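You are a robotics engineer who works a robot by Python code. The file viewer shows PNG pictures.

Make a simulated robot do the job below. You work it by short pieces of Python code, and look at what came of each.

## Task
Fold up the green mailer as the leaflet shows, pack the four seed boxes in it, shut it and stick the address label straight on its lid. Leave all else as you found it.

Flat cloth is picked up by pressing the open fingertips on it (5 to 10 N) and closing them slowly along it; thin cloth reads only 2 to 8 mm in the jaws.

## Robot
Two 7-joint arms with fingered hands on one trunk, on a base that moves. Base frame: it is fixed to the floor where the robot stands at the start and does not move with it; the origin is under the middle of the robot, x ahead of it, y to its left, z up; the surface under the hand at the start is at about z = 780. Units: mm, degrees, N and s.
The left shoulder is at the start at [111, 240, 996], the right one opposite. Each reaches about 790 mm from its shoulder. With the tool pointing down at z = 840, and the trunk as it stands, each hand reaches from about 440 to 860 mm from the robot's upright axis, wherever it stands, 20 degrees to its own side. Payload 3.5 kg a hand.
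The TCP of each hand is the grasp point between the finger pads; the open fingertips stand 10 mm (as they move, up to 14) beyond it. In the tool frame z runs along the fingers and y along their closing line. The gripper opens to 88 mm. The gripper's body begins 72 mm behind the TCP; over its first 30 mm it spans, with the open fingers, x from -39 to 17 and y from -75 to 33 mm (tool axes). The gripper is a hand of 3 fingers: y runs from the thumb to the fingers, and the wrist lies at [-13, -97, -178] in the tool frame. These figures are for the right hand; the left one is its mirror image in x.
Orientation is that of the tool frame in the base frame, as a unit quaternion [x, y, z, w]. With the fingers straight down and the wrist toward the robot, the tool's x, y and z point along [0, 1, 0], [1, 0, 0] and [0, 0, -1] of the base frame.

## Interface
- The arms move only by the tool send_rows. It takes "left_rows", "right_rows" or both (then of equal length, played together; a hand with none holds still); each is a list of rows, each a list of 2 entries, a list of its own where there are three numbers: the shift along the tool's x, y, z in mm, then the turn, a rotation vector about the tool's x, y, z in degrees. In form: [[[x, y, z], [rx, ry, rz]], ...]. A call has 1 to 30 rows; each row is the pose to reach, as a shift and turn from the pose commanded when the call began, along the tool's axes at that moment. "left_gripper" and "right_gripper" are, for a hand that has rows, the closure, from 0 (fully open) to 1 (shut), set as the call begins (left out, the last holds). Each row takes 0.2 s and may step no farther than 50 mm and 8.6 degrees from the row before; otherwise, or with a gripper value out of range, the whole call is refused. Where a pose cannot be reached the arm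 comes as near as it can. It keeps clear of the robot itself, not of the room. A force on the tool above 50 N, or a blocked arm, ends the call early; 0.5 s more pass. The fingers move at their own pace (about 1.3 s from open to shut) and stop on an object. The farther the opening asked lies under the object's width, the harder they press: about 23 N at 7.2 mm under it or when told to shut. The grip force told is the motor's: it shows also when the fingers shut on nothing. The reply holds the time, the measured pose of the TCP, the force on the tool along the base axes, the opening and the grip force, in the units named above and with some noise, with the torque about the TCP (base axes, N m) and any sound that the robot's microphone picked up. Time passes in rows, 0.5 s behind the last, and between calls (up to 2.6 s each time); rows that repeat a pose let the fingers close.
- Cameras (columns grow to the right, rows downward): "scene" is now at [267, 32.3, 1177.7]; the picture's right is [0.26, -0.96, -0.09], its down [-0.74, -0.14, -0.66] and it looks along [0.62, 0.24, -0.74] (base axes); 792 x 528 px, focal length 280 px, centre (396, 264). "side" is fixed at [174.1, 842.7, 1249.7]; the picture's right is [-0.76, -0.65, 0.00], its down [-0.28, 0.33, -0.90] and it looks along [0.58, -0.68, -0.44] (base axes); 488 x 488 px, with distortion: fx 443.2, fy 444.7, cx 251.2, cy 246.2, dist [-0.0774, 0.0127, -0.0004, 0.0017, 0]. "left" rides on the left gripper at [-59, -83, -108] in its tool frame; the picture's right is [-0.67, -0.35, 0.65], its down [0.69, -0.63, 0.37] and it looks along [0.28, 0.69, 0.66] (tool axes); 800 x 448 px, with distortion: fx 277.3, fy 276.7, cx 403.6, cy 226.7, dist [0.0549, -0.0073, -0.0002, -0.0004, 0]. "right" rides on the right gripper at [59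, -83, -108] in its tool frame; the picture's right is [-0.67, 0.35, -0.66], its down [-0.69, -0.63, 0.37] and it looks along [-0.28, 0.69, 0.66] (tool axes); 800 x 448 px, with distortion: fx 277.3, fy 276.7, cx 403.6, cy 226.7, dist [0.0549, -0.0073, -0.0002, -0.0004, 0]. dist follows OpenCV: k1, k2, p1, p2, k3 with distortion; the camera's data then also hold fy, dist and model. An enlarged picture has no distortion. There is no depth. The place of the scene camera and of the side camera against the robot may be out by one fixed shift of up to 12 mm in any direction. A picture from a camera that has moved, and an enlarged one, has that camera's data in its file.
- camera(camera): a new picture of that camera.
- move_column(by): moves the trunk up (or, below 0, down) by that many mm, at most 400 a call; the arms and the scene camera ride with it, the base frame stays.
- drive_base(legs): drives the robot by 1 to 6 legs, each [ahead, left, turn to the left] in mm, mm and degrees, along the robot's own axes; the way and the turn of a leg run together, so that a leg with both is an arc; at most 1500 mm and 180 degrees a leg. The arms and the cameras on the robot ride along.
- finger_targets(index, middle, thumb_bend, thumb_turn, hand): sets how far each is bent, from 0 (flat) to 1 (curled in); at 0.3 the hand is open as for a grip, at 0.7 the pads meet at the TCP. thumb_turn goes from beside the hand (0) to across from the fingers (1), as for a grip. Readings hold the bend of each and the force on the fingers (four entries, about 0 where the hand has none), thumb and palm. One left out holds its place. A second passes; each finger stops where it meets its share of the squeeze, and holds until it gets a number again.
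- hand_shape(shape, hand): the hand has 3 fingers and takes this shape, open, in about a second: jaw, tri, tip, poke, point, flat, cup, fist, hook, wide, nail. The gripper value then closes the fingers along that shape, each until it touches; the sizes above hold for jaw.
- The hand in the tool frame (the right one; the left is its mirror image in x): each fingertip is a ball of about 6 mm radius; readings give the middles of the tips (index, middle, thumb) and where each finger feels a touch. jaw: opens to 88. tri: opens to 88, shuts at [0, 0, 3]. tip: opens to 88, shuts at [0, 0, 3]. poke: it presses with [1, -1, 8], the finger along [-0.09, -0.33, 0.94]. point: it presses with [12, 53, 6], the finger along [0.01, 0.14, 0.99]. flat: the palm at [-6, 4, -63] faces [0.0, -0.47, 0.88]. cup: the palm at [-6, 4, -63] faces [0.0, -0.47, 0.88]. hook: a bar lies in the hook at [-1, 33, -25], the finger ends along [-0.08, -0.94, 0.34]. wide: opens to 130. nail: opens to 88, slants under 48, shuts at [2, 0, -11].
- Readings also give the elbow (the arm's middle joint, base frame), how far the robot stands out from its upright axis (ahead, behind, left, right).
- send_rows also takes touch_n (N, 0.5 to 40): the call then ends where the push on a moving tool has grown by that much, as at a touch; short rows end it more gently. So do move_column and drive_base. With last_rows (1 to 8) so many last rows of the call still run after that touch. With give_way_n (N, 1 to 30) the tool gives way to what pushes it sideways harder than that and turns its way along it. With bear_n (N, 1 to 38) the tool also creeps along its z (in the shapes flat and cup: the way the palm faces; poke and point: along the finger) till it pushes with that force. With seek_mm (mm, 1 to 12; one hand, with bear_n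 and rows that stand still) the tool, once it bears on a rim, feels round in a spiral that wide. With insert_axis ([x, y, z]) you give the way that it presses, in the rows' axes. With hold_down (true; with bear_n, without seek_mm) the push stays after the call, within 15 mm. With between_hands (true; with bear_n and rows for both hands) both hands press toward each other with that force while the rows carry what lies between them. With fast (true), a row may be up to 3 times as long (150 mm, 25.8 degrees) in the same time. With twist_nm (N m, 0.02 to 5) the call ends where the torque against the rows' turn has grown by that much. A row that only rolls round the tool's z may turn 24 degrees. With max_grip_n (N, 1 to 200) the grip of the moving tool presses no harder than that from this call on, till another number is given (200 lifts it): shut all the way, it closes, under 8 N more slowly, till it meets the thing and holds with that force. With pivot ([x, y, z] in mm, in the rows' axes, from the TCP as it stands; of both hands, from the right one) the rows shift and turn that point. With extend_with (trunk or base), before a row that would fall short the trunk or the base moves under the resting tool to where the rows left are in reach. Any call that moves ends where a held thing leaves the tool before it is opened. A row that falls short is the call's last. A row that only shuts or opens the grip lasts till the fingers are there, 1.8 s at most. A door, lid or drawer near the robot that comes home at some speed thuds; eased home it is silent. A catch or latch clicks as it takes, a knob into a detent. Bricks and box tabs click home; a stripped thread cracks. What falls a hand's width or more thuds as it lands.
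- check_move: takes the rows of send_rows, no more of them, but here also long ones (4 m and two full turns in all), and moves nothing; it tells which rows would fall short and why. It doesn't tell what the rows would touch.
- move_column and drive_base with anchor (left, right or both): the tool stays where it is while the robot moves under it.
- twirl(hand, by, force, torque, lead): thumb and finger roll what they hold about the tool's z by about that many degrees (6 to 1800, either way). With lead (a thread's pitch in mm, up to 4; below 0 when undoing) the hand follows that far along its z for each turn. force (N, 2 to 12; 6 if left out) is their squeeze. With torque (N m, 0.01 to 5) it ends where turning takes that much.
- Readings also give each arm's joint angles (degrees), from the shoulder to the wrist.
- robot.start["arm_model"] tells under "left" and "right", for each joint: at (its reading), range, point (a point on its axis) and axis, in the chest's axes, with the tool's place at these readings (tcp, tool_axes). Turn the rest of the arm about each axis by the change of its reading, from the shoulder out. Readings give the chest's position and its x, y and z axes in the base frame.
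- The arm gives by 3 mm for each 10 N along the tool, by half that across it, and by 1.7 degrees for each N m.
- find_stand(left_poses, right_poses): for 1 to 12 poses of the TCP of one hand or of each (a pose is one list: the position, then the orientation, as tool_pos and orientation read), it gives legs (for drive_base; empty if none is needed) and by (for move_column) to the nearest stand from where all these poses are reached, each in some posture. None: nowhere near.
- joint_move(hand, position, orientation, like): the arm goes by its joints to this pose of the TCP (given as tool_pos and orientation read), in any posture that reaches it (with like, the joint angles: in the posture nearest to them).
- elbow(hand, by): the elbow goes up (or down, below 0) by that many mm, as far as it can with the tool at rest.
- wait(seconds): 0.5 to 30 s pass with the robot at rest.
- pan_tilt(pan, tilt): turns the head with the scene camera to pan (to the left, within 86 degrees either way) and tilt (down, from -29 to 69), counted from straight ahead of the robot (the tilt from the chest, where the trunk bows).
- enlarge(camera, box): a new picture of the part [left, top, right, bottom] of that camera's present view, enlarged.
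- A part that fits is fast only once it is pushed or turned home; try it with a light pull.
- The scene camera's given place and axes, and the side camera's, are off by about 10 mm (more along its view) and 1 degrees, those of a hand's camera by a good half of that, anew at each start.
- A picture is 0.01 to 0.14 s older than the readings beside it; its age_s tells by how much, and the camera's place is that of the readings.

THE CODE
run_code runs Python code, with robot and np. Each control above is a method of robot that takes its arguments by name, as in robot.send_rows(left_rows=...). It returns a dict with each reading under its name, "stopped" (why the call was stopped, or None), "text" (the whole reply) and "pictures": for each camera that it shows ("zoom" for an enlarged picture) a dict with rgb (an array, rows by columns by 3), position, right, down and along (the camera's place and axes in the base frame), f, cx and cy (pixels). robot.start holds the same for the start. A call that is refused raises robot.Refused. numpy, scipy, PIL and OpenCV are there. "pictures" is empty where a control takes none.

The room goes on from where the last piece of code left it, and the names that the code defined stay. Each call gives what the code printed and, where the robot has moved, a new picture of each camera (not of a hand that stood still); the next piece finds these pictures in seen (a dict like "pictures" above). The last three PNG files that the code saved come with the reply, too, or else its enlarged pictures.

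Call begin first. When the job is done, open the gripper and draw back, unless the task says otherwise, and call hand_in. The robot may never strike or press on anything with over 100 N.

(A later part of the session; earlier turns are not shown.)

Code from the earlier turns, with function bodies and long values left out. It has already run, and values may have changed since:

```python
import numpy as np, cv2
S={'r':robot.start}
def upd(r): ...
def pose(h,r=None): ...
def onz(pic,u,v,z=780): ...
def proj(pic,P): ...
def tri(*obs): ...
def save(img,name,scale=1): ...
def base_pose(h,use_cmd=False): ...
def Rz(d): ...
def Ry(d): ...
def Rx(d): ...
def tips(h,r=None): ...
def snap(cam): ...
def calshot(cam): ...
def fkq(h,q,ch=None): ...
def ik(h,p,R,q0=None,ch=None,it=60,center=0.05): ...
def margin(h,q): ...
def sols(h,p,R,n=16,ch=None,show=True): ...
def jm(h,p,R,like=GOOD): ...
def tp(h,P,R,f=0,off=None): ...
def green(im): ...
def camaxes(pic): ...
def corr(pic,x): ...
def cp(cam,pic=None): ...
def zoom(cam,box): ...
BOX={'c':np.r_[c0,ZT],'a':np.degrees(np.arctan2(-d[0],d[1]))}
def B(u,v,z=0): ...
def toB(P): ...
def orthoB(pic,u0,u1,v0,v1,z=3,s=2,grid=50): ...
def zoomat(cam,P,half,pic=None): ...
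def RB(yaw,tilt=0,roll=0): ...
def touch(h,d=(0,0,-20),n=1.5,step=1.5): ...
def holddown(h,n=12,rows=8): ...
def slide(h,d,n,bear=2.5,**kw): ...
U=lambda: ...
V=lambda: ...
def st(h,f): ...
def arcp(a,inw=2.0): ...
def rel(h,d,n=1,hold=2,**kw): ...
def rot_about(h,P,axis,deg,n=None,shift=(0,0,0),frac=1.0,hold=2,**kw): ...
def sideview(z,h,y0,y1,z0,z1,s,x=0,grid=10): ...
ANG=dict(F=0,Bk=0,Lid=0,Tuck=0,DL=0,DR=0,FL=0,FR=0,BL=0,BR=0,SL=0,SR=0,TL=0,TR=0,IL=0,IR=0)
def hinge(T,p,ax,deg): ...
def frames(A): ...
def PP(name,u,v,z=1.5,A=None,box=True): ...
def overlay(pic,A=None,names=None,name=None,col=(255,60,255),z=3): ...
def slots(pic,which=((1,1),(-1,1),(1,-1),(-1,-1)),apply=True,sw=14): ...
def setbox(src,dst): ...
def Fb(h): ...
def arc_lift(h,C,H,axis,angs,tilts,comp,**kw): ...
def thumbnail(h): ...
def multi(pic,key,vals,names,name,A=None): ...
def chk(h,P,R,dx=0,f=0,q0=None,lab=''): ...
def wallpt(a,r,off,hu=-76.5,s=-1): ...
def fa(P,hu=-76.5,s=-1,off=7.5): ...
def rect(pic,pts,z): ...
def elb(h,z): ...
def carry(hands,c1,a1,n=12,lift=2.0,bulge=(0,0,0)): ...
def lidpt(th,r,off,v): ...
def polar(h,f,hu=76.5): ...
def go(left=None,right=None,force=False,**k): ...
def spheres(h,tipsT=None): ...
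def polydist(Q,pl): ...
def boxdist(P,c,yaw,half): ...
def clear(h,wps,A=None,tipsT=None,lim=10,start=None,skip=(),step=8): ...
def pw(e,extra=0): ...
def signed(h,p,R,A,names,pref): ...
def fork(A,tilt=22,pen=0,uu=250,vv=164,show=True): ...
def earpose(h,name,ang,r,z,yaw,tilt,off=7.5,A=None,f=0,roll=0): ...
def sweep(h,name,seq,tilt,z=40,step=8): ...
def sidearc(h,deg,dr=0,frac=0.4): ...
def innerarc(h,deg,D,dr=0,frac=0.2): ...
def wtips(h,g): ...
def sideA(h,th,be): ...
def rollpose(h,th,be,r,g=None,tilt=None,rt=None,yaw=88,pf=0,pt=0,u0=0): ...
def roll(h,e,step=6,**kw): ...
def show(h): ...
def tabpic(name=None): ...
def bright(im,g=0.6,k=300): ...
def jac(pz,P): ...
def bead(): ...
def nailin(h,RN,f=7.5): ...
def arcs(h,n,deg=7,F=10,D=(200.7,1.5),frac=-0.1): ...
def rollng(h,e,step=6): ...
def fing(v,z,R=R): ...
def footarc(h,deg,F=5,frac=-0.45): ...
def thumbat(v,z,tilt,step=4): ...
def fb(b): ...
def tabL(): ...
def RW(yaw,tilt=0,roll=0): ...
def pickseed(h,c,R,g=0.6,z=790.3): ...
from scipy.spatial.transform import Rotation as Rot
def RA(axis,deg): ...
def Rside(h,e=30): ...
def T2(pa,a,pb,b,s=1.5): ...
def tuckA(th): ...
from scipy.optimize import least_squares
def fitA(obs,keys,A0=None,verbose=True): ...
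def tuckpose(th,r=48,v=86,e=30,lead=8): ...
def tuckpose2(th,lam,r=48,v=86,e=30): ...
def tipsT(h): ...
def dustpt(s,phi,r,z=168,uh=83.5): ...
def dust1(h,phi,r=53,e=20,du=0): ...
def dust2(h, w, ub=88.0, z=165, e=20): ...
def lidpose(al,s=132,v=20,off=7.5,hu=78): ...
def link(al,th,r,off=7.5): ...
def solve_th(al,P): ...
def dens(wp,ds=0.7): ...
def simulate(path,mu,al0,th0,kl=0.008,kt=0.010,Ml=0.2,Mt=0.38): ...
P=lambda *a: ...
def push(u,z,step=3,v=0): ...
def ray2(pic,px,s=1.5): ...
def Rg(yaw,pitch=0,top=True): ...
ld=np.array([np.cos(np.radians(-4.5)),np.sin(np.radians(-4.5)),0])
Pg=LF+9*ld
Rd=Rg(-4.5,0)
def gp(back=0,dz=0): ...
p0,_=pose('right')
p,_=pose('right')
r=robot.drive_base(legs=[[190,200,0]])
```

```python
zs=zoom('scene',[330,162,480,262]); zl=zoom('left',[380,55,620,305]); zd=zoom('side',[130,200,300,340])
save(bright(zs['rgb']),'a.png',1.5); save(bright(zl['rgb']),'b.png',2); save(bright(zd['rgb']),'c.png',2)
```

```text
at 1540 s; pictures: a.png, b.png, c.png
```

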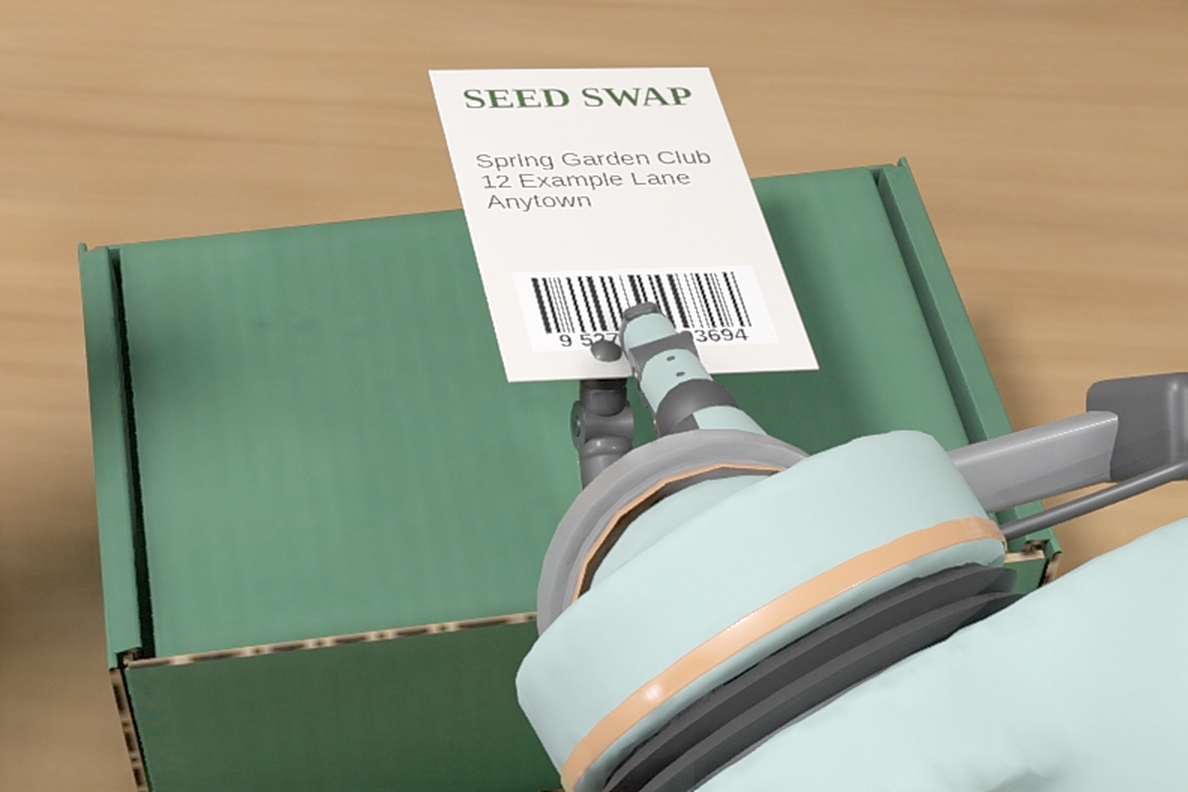

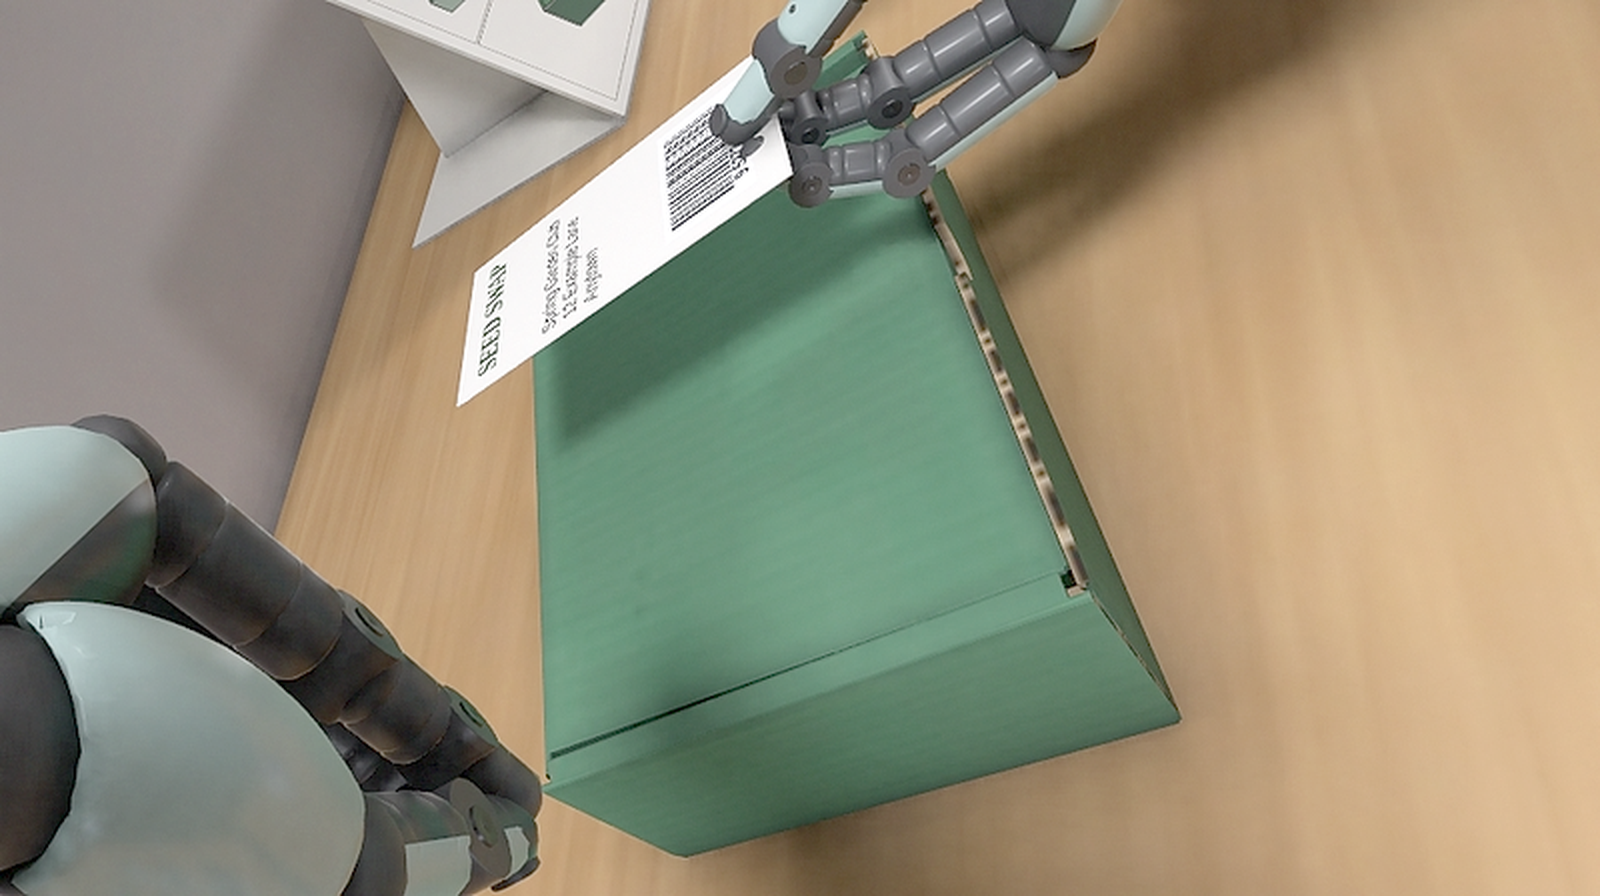

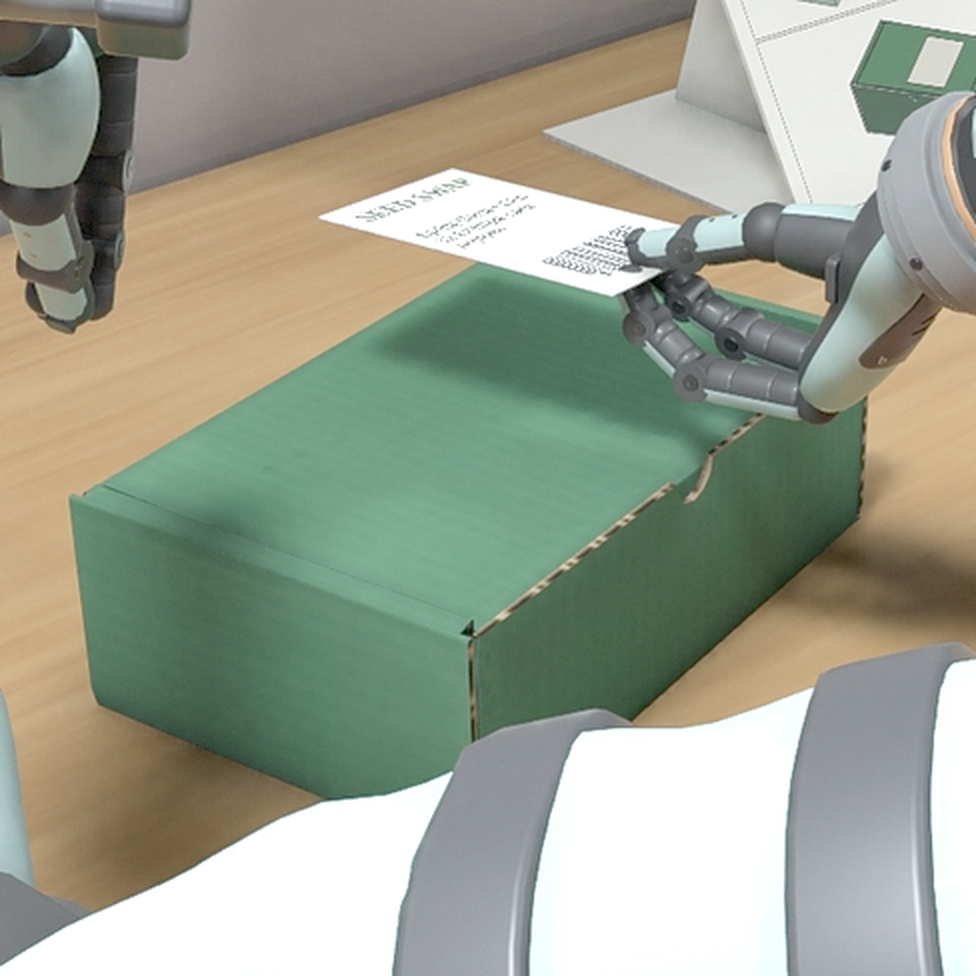

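```python
LW,LL=75.4,113.0
LP={'BL':[LL/2,LW/2,0],'BR':[LL/2,-LW/2,0],'FR':[-LL/2,-LW/2,0],'FL':[-LL/2,LW/2,0]}
def fitlabel(obs,x0):
    def res(x):
        R=Rot.from_euler('ZYX',x[3:],degrees=True)
        return np.concatenate([(np.ravel(proj(pic,x[:3]+R.apply(LP[n])))[:2]-np.array(px)/s)/pic['f']*np.linalg.norm(np.array(pic['position'])-x[:3]) for pic,n,px,s in obs])
    s=least_squares(res,x0); x=s.x
    print('label centre (box)',toB(x[:3]).round(1),'yaw-box %.2f pitch(down+) %.1f roll %.1f'%(x[3]-BOX['a'],x[4],x[5]),'res mm',s.fun.round(1))
    return x
def top_pts(pic,pxs,s,z=81.): return np.array([onz(pic,a/s,b/s,779+z) for a,b in pxs])
Ps=top_pts(zs,[(78,244),(905,157),(109,668),(1061,553)],1.5)
print('scene corners',[toB(p).round(1) for p in Ps])
for n,a,b,c_ in (('BL',(78,244),(543,789),(70,494)),('FL',(109,668),(1085,600),(467,641))):
    print(n,toB(tri((zs,a[0]/1.5,a[1]/1.5),(zl,b[0]/2,b[1]/2))[0]).round(1),toB(tri((zl,b[0]/2,b[1]/2),(zd,c_[0]/2,c_[1]/2))[0]).round(1))
c=Ps.mean(0); d=(Ps[0]+Ps[2]-Ps[1]-Ps[3]); e=(Ps[0]+Ps[1]-Ps[2]-Ps[3])
print('centre',toB(c).round(1),'yaw long',np.degrees(np.arctan2(d[1],d[0]))-90,'yaw short',np.degrees(np.arctan2(e[1],e[0])),BOX['a'])
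obsL=[(zs,'BL',(428,70),1.5),(zs,'BR',(709,67),1.5),(zs,'FL',(508,382),1.5),(zs,'FR',(819,369),1.5),(zl,'BL',(457,406),2),(zl,'BR',(475,274),2),(zl,'FL',(794,175),2),(zd,'BL',(318,217),2),(zd,'BR',(452,168),2),(zd,'FL',(612,296),2)]
x0=np.r_[B(0,-20,140),8,0,0]
XL=fitlabel(obsL,x0); fitlabel(obsL[:4],x0); fitlabel(obsL[:7],x0)
print(toB(pose('right')[0]),tipsT('right'))
```

```text
scene corners [array([ 74.8, 120.3,  81. ]), array([  78.8, -122. ,   81. ]), array([-79.4, 118.5,  81. ]), array([ -76.6, -123.8,   81. ])]
BL [ 75.1 120.1  81.3] [ 78.  118.4  78.6]
FL [-76.6 117.9  79.2] [-75.3 115.6  76.9]
centre [-0.6 -1.7 81. ] yaw long 8.686616541877413 yaw short 8.549643804632911 7.882425496834916
label centre (box) [ -0.3 -18.9 139.5] yaw-box 2.21 pitch(down+) -0.6 roll 7.0 res mm [ 0.5 -0.1 -0.3 -0.   0.5 -0.4 -0.3 -0.3  0.7  0.5  0.6 -0.   0.9  0.7  0.1 -0.8 -0.2 -0.3 -0.  -0.8]
label centre (box) [ -4.1 -18.  142.7] yaw-box 2.07 pitch(down+) -0.4 roll 6.8 res mm [ 0.1  0.  -0.1 -0.  -0.  -0.   0.   0. ]
label centre (box) [ -0.4 -18.9 139.8] yaw-box 2.22 pitch(down+) -0.7 roll 7.3 res mm [ 0.4 -0.5 -0.4 -0.2  0.5 -0.7 -0.3 -0.3  0.3  0.2  0.5 -0.2  0.7  0.3]
[-51.4 -19.1 140.3] [[  5.8   5.1   3.5]
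 [-10.3   2.7   2.5]
 [  0.7  -3.8   3.1]]
at 1540 s; pictures: none, as the robot has not moved
```

```python
BOX['c']=B(-0.5,-1.9,0); BOX['a']=8.65
ANG.update(F=90,Bk=90,Lid=90.8,Tuck=88)
def label_in_hand(X):
    p,R=pose('right'); RL=Rot.from_euler('ZYX',X[3:],degrees=True)
    return R.inv().apply(X[:3]-p),R.inv()*RL
tL,rL=label_in_hand(XL)
def handfor(h,pitch=13,du=0,dv=0,dyaw=0):
    RL=Rot.from_euler('ZYX',[BOX['a']+dyaw,pitch,0],degrees=True)
    c=B(LL/2+du,-20+dv,80.3+h)-RL.apply([LL/2,0,0])
    R=RL*rL.inv(); return c-R.apply(tL),R
for pt in (11,13,15): print(pt,clear('right',[handfor(0,pt)],start=handfor(0.5,pt),lim=12))
go(right=[handfor(22)+(6,),handfor(10)+(4,)],hold=3,astep=3)
zs=zoom('scene',[330,172,480,272]); zl=zoom('left',[380,55,620,305]); zd=zoom('side',[130,200,300,340])
save(bright(zs['rgb']),'a.png',1.5); save(bright(zl['rgb']),'b.png',2); save(bright(zd['rgb']),'c.png',2); print(tipsT('right'))
```

```text
clear right {'F': (3.7, 'mid1', '1/1'), 'Lid': (6.4, 'mid2', '1/1'), 'Tuck': (6.4, 'mid2', '1/1')}
11 {'F': (3.7, 'mid1', '1/1'), 'Lid': (6.4, 'mid2', '1/1'), 'Tuck': (6.4, 'mid2', '1/1')}
  clear right {'F': (8.2, 'mid1', '1/1'), 'Lid': (10.9, 'mid2', '1/1'), 'Tuck': (10.9, 'mid2', '1/1')}
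13 {'F': (8.2, 'mid1', '1/1'), 'Lid': (10.9, 'mid2', '1/1'), 'Tuck': (10.9, 'mid2', '1/1')}
  clear right ok
15 {}
t 1542.9 stopped: None
  right p [660.2, 288.1, 894.9] z [0.97, 0.11, -0.23] y [-0.21, -0.16, -0.96] F [-0.5, 0.3, -0.1] gap 0.1 g 9.6 ff [5.4, 3.9, 0.0, 0.0, 9.4, 0.0]
[[ 3.7  5.1  3.3]
 [-7.8  4.4  2.9]
 [ 0.7 -3.8  3.1]]
at 1543 s; pictures: scene, right, side, a.png, b.png, c.png
```

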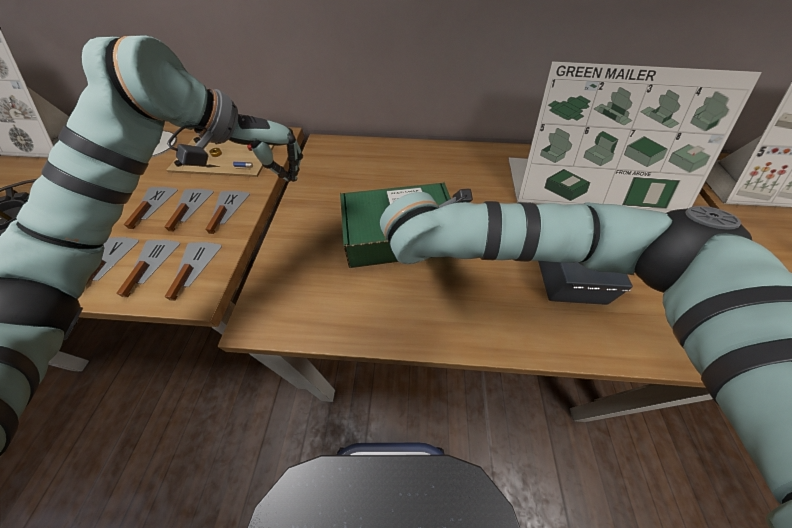

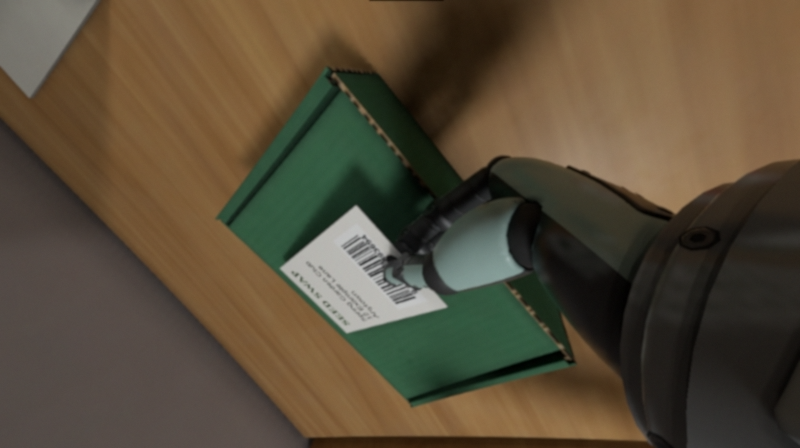

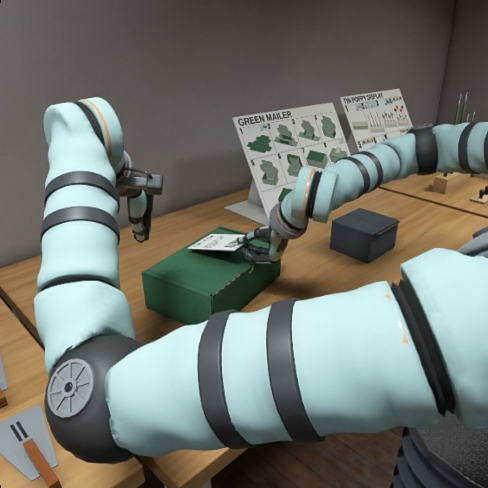

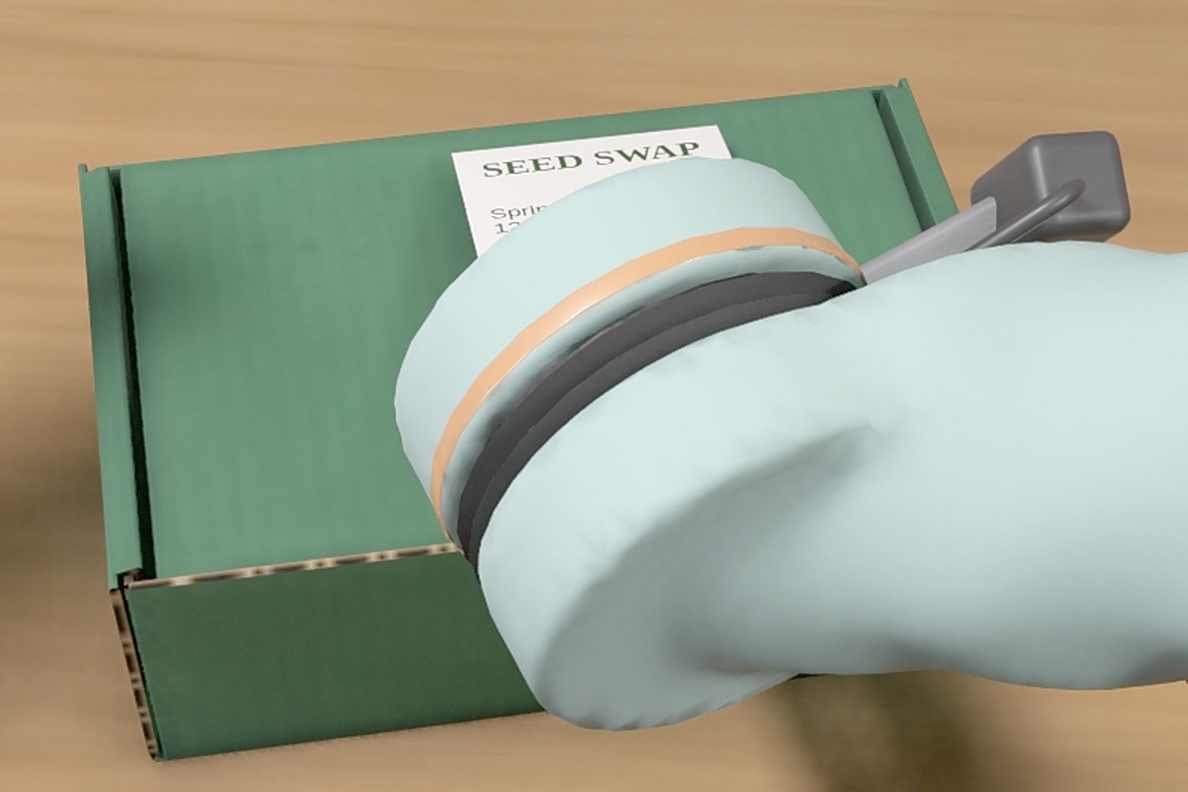

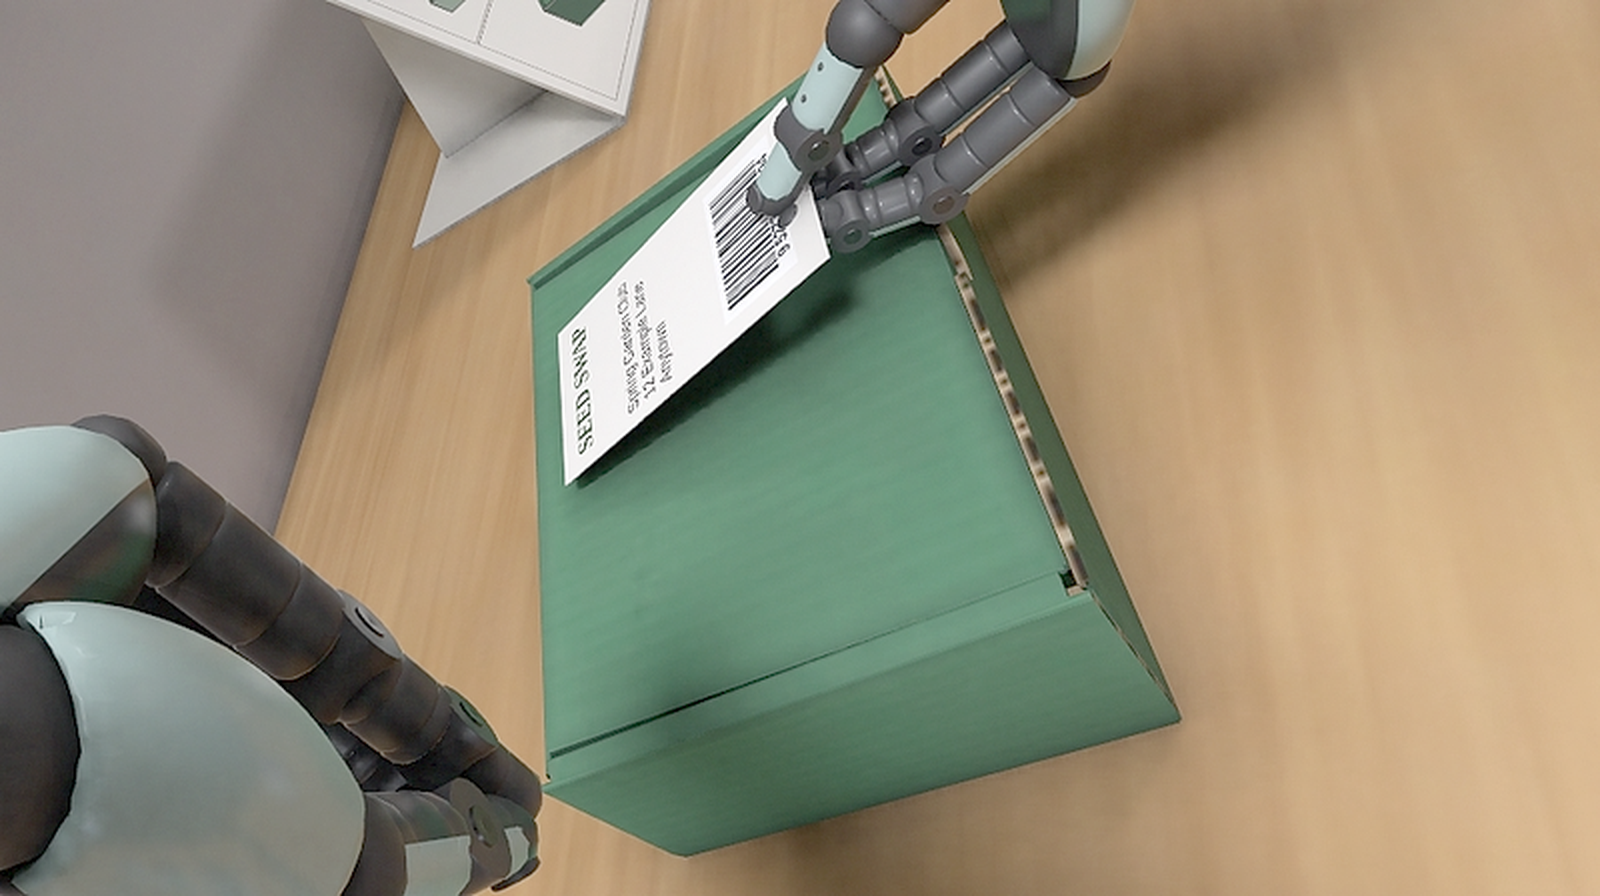

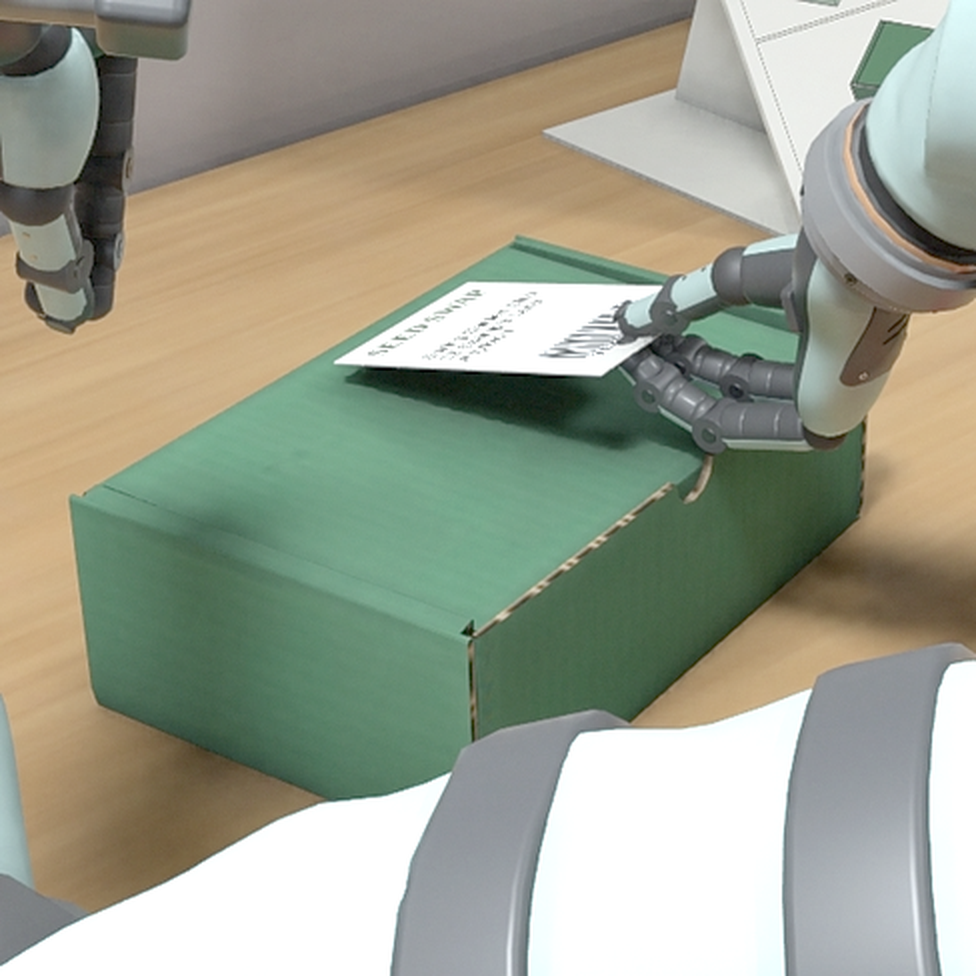

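```python
obsL=[(zs,'BL',(452,153),1.5),(zs,'BR',(718,126),1.5),(zl,'BL',(566,486),2),(zl,'BR',(558,334),2),(zl,'FL',(830,259),2),(zl,'FR',(786,98),2),(zd,'BL',(334,363),2),(zd,'BR',(469,281),2),(zd,'FL',(600,377),2)]
XL=fitlabel(obsL,np.r_[B(0,-20,104),8,13,0])
RL=Rot.from_euler('ZYX',XL[3:],degrees=True)
print({n:toB(XL[:3]+RL.apply(LP[n])).round(1).tolist() for n in LP})
t2,r2=label_in_hand(XL); print(tL.round(1),t2.round(1),(rL.inv()*r2).as_rotvec(degrees=True).round(2))
print('box back corners via left/side',toB(tri((zl,528/2,281/2),(zd,516/2,236/2))[0]).round(1),toB(tri((zl,528/2,281/2),(zs,905/1.5,78/1.5))[0]).round(1),toB(tri((zl,543/2,789/2),(zs,80/1.5,164/1.5))[0]).round(1))
```

```text
label centre (box) [  2.  -20.6 102.1] yaw-box -1.14 pitch(down+) 13.6 roll -1.3 res mm [ 0.6  0.1 -0.1 -0.6  0.7  0.2  0.5  0.4  0.6  0.7  0.1  0.5  0.1 -0.5 -0.1 -0.4  0.1 -1.4]
{'BL': [57.4, 16.0, 88.0], 'BR': [56.3, -59.4, 89.7], 'FR': [-53.5, -57.2, 116.2], 'FL': [-52.4, 18.2, 114.5]}
[-0.3  0.9 51.2] [-0.5  2.  51.8] [-1.   0.6 -1.2]
box back corners via left/side [  79.8 -122.1   78.6] [  79.6 -121.9   79.2] [ 78.  120.5  80.8]
at 1543 s; pictures: none, as the robot has not moved
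```

```python
tL,rL=t2,r2
print(clear('right',[handfor(0,12)],start=handfor(0.5,12),lim=12))
go(right=[handfor(3.5,12,dyaw=0.1)+(2,)],hold=3,astep=1)
Rl=RB(-88,8)
chk('left',B(44,-20,92),Rl,q0=S['r']['left_joint angles'])
print(tipsT('left'))
go(left=[tp('left',B(44,40,150),Rl,0)+(25,),tp('left',B(41,-18,112),Rl,0)+(15,)],hold=3)
print([toB(t).round(1) for t in tips('left')])
zs=zoom('scene',[330,172,480,272]); zl=zoom('left',[330,130,600,380]); zd=zoom('side',[130,200,300,340])
save(bright(zs['rgb']),'a.png',1.5); save(bright(zl['rgb']),'b.png',2); save(bright(zd['rgb']),'c.png',2)
```

```text
clear right {'F': (6.4, 'mid1', '1/1'), 'Lid': (9.3, 'mid2', '1/1'), 'Tuck': (9.3, 'mid2', '1/1')}
{'F': (6.4, 'mid1', '1/1'), 'Lid': (9.3, 'mid2', '1/1'), 'Tuck': (9.3, 'mid2', '1/1')}
t 1544.6 stopped: None
  right p [658.5, 287.3, 888.2] z [0.97, 0.13, -0.21] y [-0.19, -0.14, -0.97] F [-0.7, 0.6, 2.8] gap 0.1 g 10.1 ff [5.4, 8.2, 0.0, 0.1, 9.9, 0.1]
 [ 93.   5. -57.   3. -85.  76.  81.] err 14 mg 1 elb [ 450.  479. 1089.] wr [ 728.  428. 1034.] cam [676. 389. 969.]
[[-1.4  3.   3. ]
 [ 8.7  1.2  2.1]
 [ 1.9 -3.3  1.5]]
Traceback (most recent call last):
  File "code266", line 8, in <module>
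    go(left=[tp('left',B(44,40,150),Rl,0)+(25,),tp('left',B(41,-18,112),Rl,0)+(15,)],hold=3)
    ~~^^^^^^^^^^^^^^^^^^^^^^^^^^^^^^^^^^^^^^^^^^^^^^^^^^^^^^^^^^^^^^^^^^^^^^^^^^^^^^^^^^^^^^
  File "code80", line 8, in go
    if 'every row is in reach' not in t: raise RuntimeError(t.split('\n')[0][:400])
                                         ^^^^^^^^^^^^^^^^^^^^^^^^^^^^^^^^^^^^^^^^^^
RuntimeError: left hand would fall short: row 12 (row 12: the arm is stretched; short by 6.0 mm and 0.0 degrees; the last pose is in reach with the trunk moved by -100.0 mm; with extend_with the robot looks for a place from which the rows are in reach)
at 1545 s; pictures: scene, right, side
```

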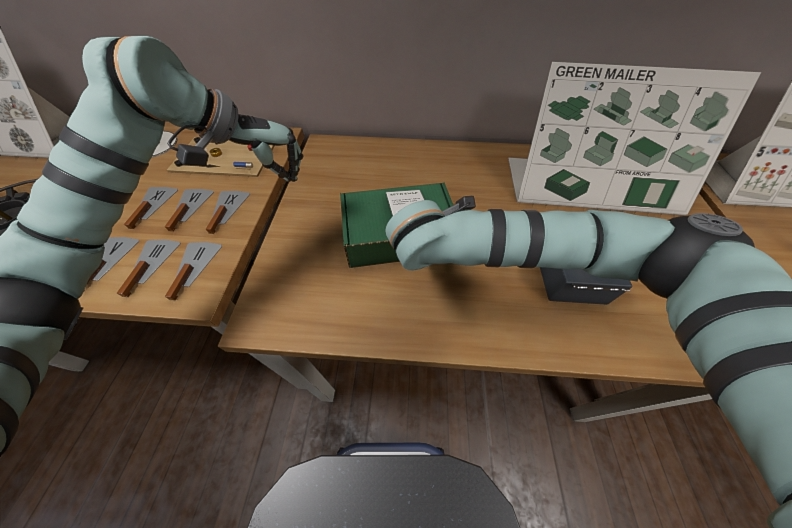

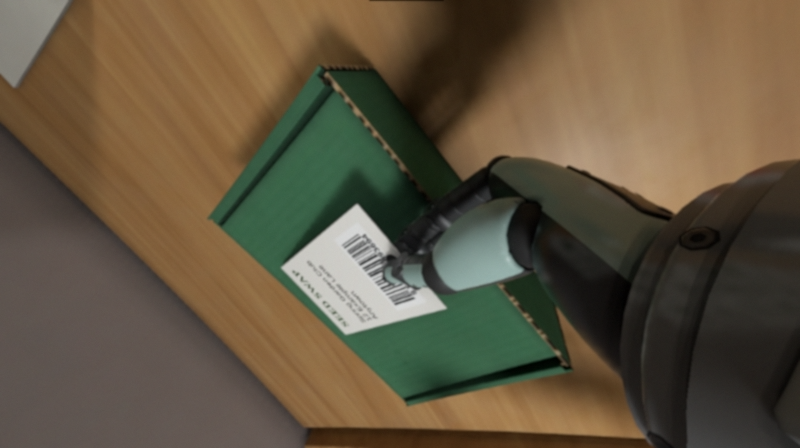

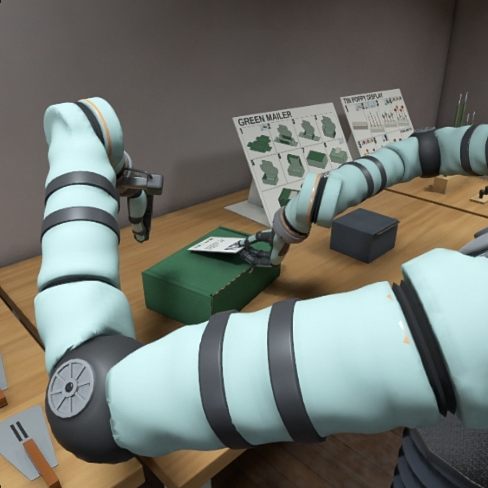

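```python
go(right=[handfor(3.5,14,dyaw=0.1)+(2,)],hold=3,astep=1)
for yw in (-75,-68,-60):
    chk('left',B(44,-20,90),RB(yw,8),q0=S['r']['left_joint angles'])
zs=zoom('scene',[330,172,480,272]); zl=zoom('left',[380,55,620,305]); zd=zoom('side',[130,200,300,340])
save(bright(zs['rgb']),'a.png',1.5); save(bright(zl['rgb']),'b.png',2); save(bright(zd['rgb']),'c.png',2)
```

```text
t 1545.7 stopped: None
  right p [660.7, 288.3, 888.7] z [0.97, 0.13, -0.23] y [-0.21, -0.13, -0.97] F [0.0, 0.0, 0.7] gap 0.1 g 10.3 ff [5.5, 3.8, 0.1, 0.0, 9.2, 0.0]
 [  84.   17.  -55.   36. -100.   61.  119.] err 0 mg 34 elb [ 460.  552. 1058.] wr [ 714.  420. 1034.] cam [658. 370. 967.]
 [  82.   20.  -55.   45. -108.   56.  136.] err 0 mg 36 elb [ 459.  570. 1049.] wr [ 700.  415. 1034.] cam [650. 358. 967.]
 [  78.   20.  -50.   52. -124.   57.  152.] err 0 mg 20 elb [ 454.  578. 1034.] wr [ 685.  406. 1034.] cam [643. 343. 967.]
at 1546 s; pictures: scene, right, side, a.png, b.png, c.png
```

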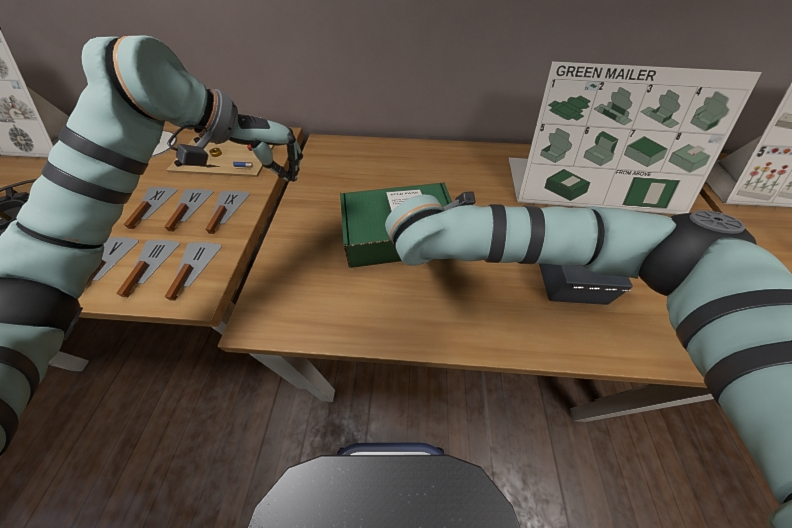

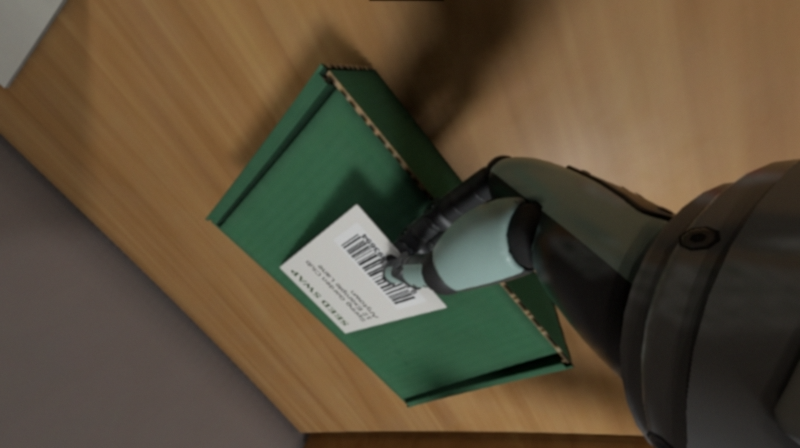

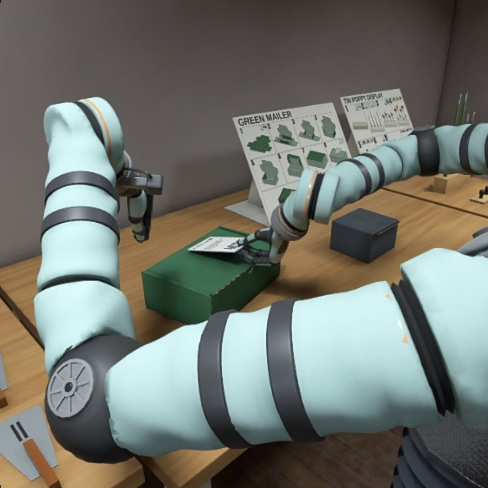

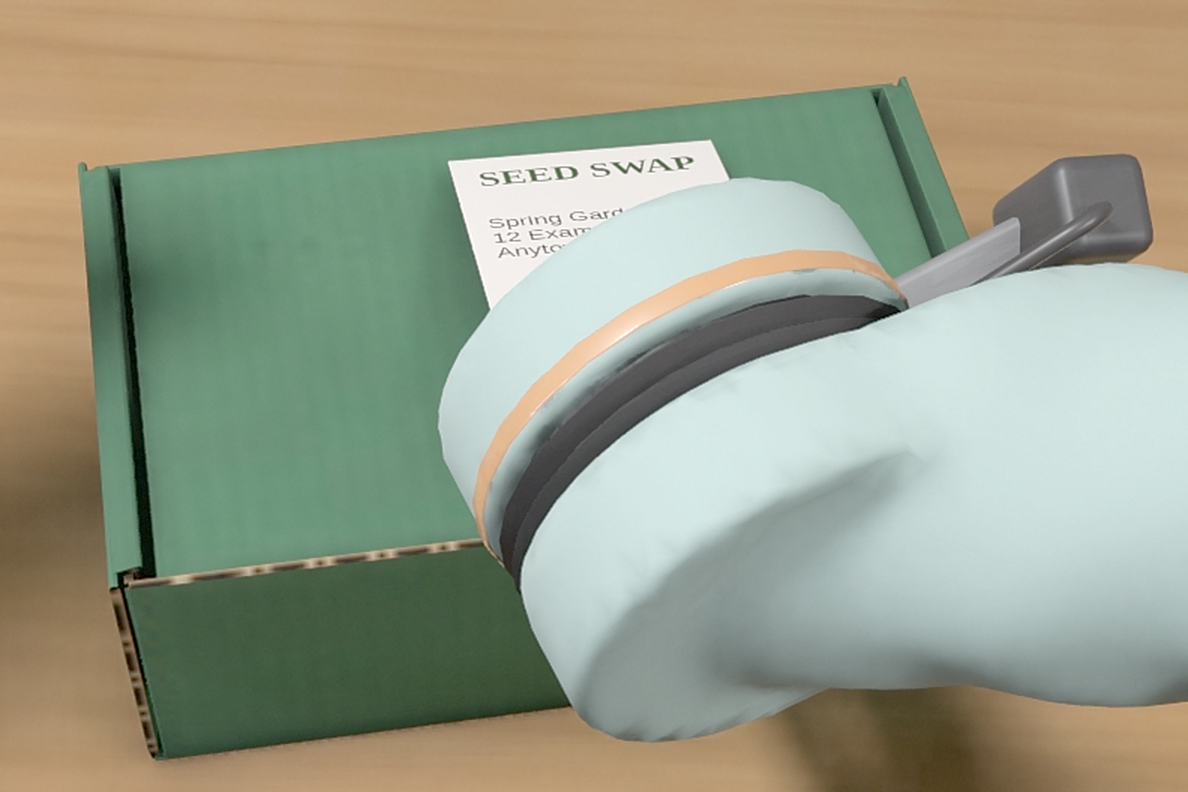

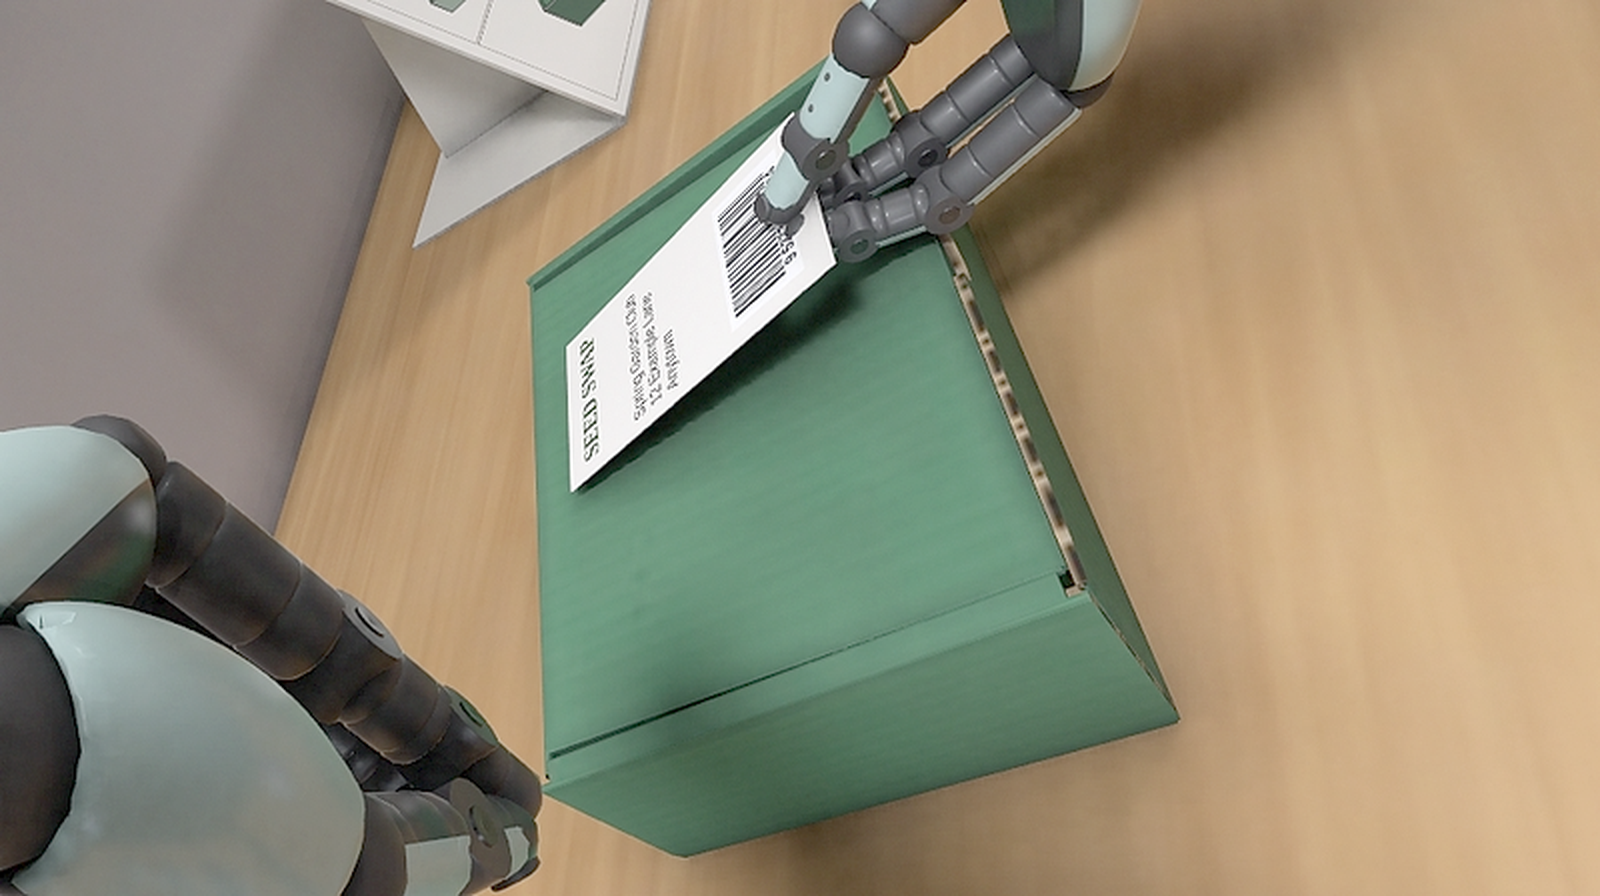

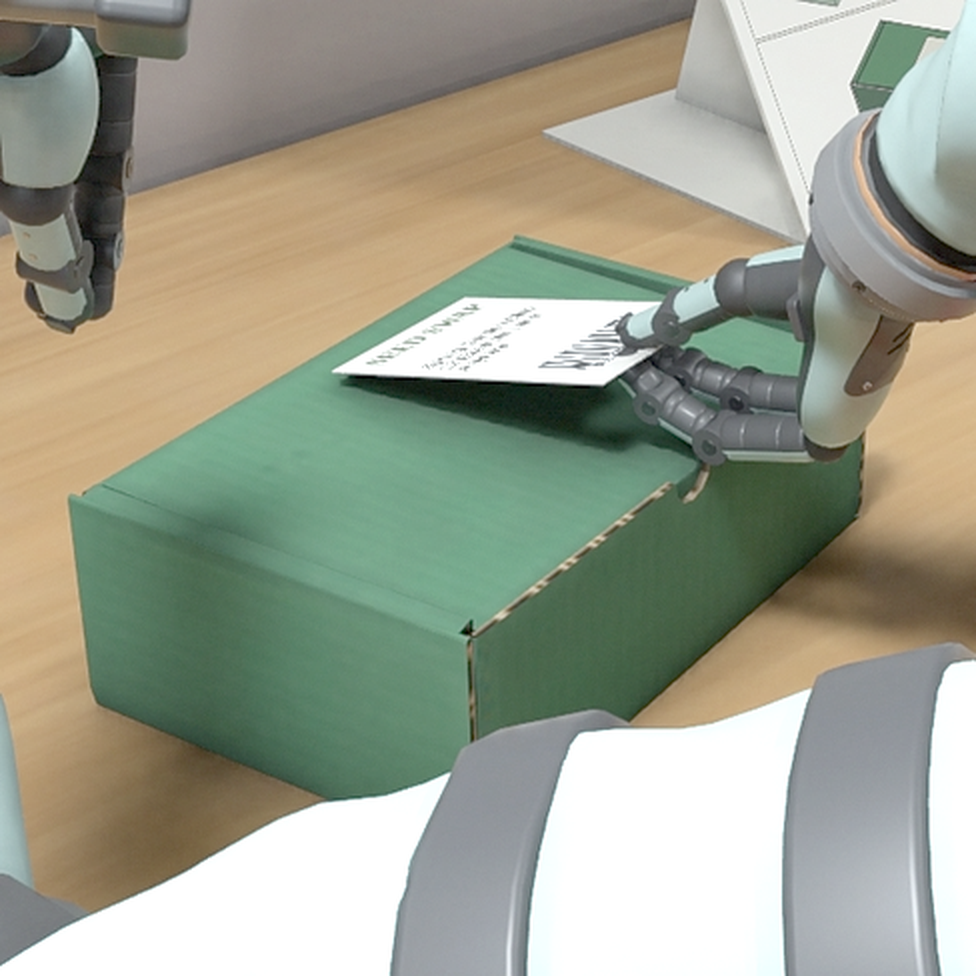

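```python
obsL=[(zs,'BL',(447,161),1.5),(zs,'BR',(710,139),1.5),(zl,'BL',(571,492),2),(zl,'BR',(567,345),2),(zl,'FL',(837,264),2),(zl,'FR',(793,112),2),(zd,'BL',(331,373),2),(zd,'BR',(467,297),2),(zd,'FL',(604,386),2)]
XL=fitlabel(obsL,np.r_[B(0,-20,98),8,13,0])
RL=Rot.from_euler('ZYX',XL[3:],degrees=True)
print({n:toB(XL[:3]+RL.apply(LP[n])).round(1).tolist() for n in LP})
t3,r3=label_in_hand(XL); print(tL.round(1),t3.round(1),(rL.inv()*r3).as_rotvec(degrees=True).round(2))
print(Rot.from_matrix(pose('right')[1].as_matrix()).inv().__mul__(handfor(3.5,14,dyaw=0.1)[1]).as_rotvec(degrees=True).round(2))
```

```text
label centre (box) [  2.1 -20.4  97.6] yaw-box 0.10 pitch(down+) 13.2 roll 0.9 res mm [ 0.6  0.3  0.2 -0.2  1.   0.5  0.1  0.7  0.6  0.6  0.5  0.4  0.6 -0.9 -0.6 -0.8 -0.2 -1.5]
{'BL': [57.2, 17.4, 85.3], 'BR': [57.0, -58.0, 84.1], 'FR': [-53.0, -58.2, 109.9], 'FL': [-52.8, 17.2, 111.1]}
[-0.5  2.  51.8] [ 0.8  0.7 51. ] [ 0.7 -0.2 -0.1]
[-0.6  0.  -0.2]
at 1546 s; pictures: none, as the robot has not moved
```

```python
tL=(t2+t3)/2; rL=r3
go(right=[handfor(6,14.5)+(2,)],hold=1,astep=1,quiet=True)
Rl=RB(-71,8)
go(left=[tp('left',B(44,40,150),Rl,0)+(25,),tp('left',B(44,-20,110),Rl,0)+(12,)],hold=3)
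print([toB(t).round(1) for t in tips('left')],S['r']['left_joint angles'])
go(right=[handfor(3,15.5)+(1.5,)],hold=2,astep=1,quiet=True)
go(right=[handfor(0.3,16)+(1,)],hold=3,astep=1); show('right')
zs=zoom('scene',[330,172,480,272]); zl=zoom('left',[330,130,600,380]); zd=zoom('side',[130,200,300,340])
save(bright(zs['rgb']),'a.png',1.5); save(bright(zl['rgb']),'b.png',2); save(bright(zd['rgb']),'c.png',2)
```

```text
t 1550.7 stopped: None
  left p [748.9, 304.9, 892.8] z [0.06, -0.12, -0.99] y [0.45, -0.88, 0.14] F [0.0, 0.2, -0.9] gap 0.1 g 14.7 ff [0.0, 0.0, 0.0, 0.1, 0.0, 0.0]
[array([ 42. , -19.1, 111.2]), array([ 51. , -14.1, 111.9]), array([ 43.1, -12. , 111.9])] [76.1, 12.9, -26.8, 47.2, -137.0, 74.5, 124.7]
t 1553.5 stopped: None
  right p [662.8, 287.1, 890.7] z [0.95, 0.12, -0.28] y [-0.26, -0.16, -0.95] F [0.5, 1.0, -0.1] gap 0.1 g 10.2 ff [5.7, 4.1, 0.0, 0.0, 9.7, 0.0]
idx [-43.7 -24.5 106.4] thumb [-42.5 -19.4 114.8] F [ 0.6  0.9 -0.1] ff [5.7, 4.1, 0.0, 0.0, 9.7, 0.0] gap 0.1 g 10.2 []
at 1554 s; pictures: scene, right, left, side, a.png, b.png, c.png
```

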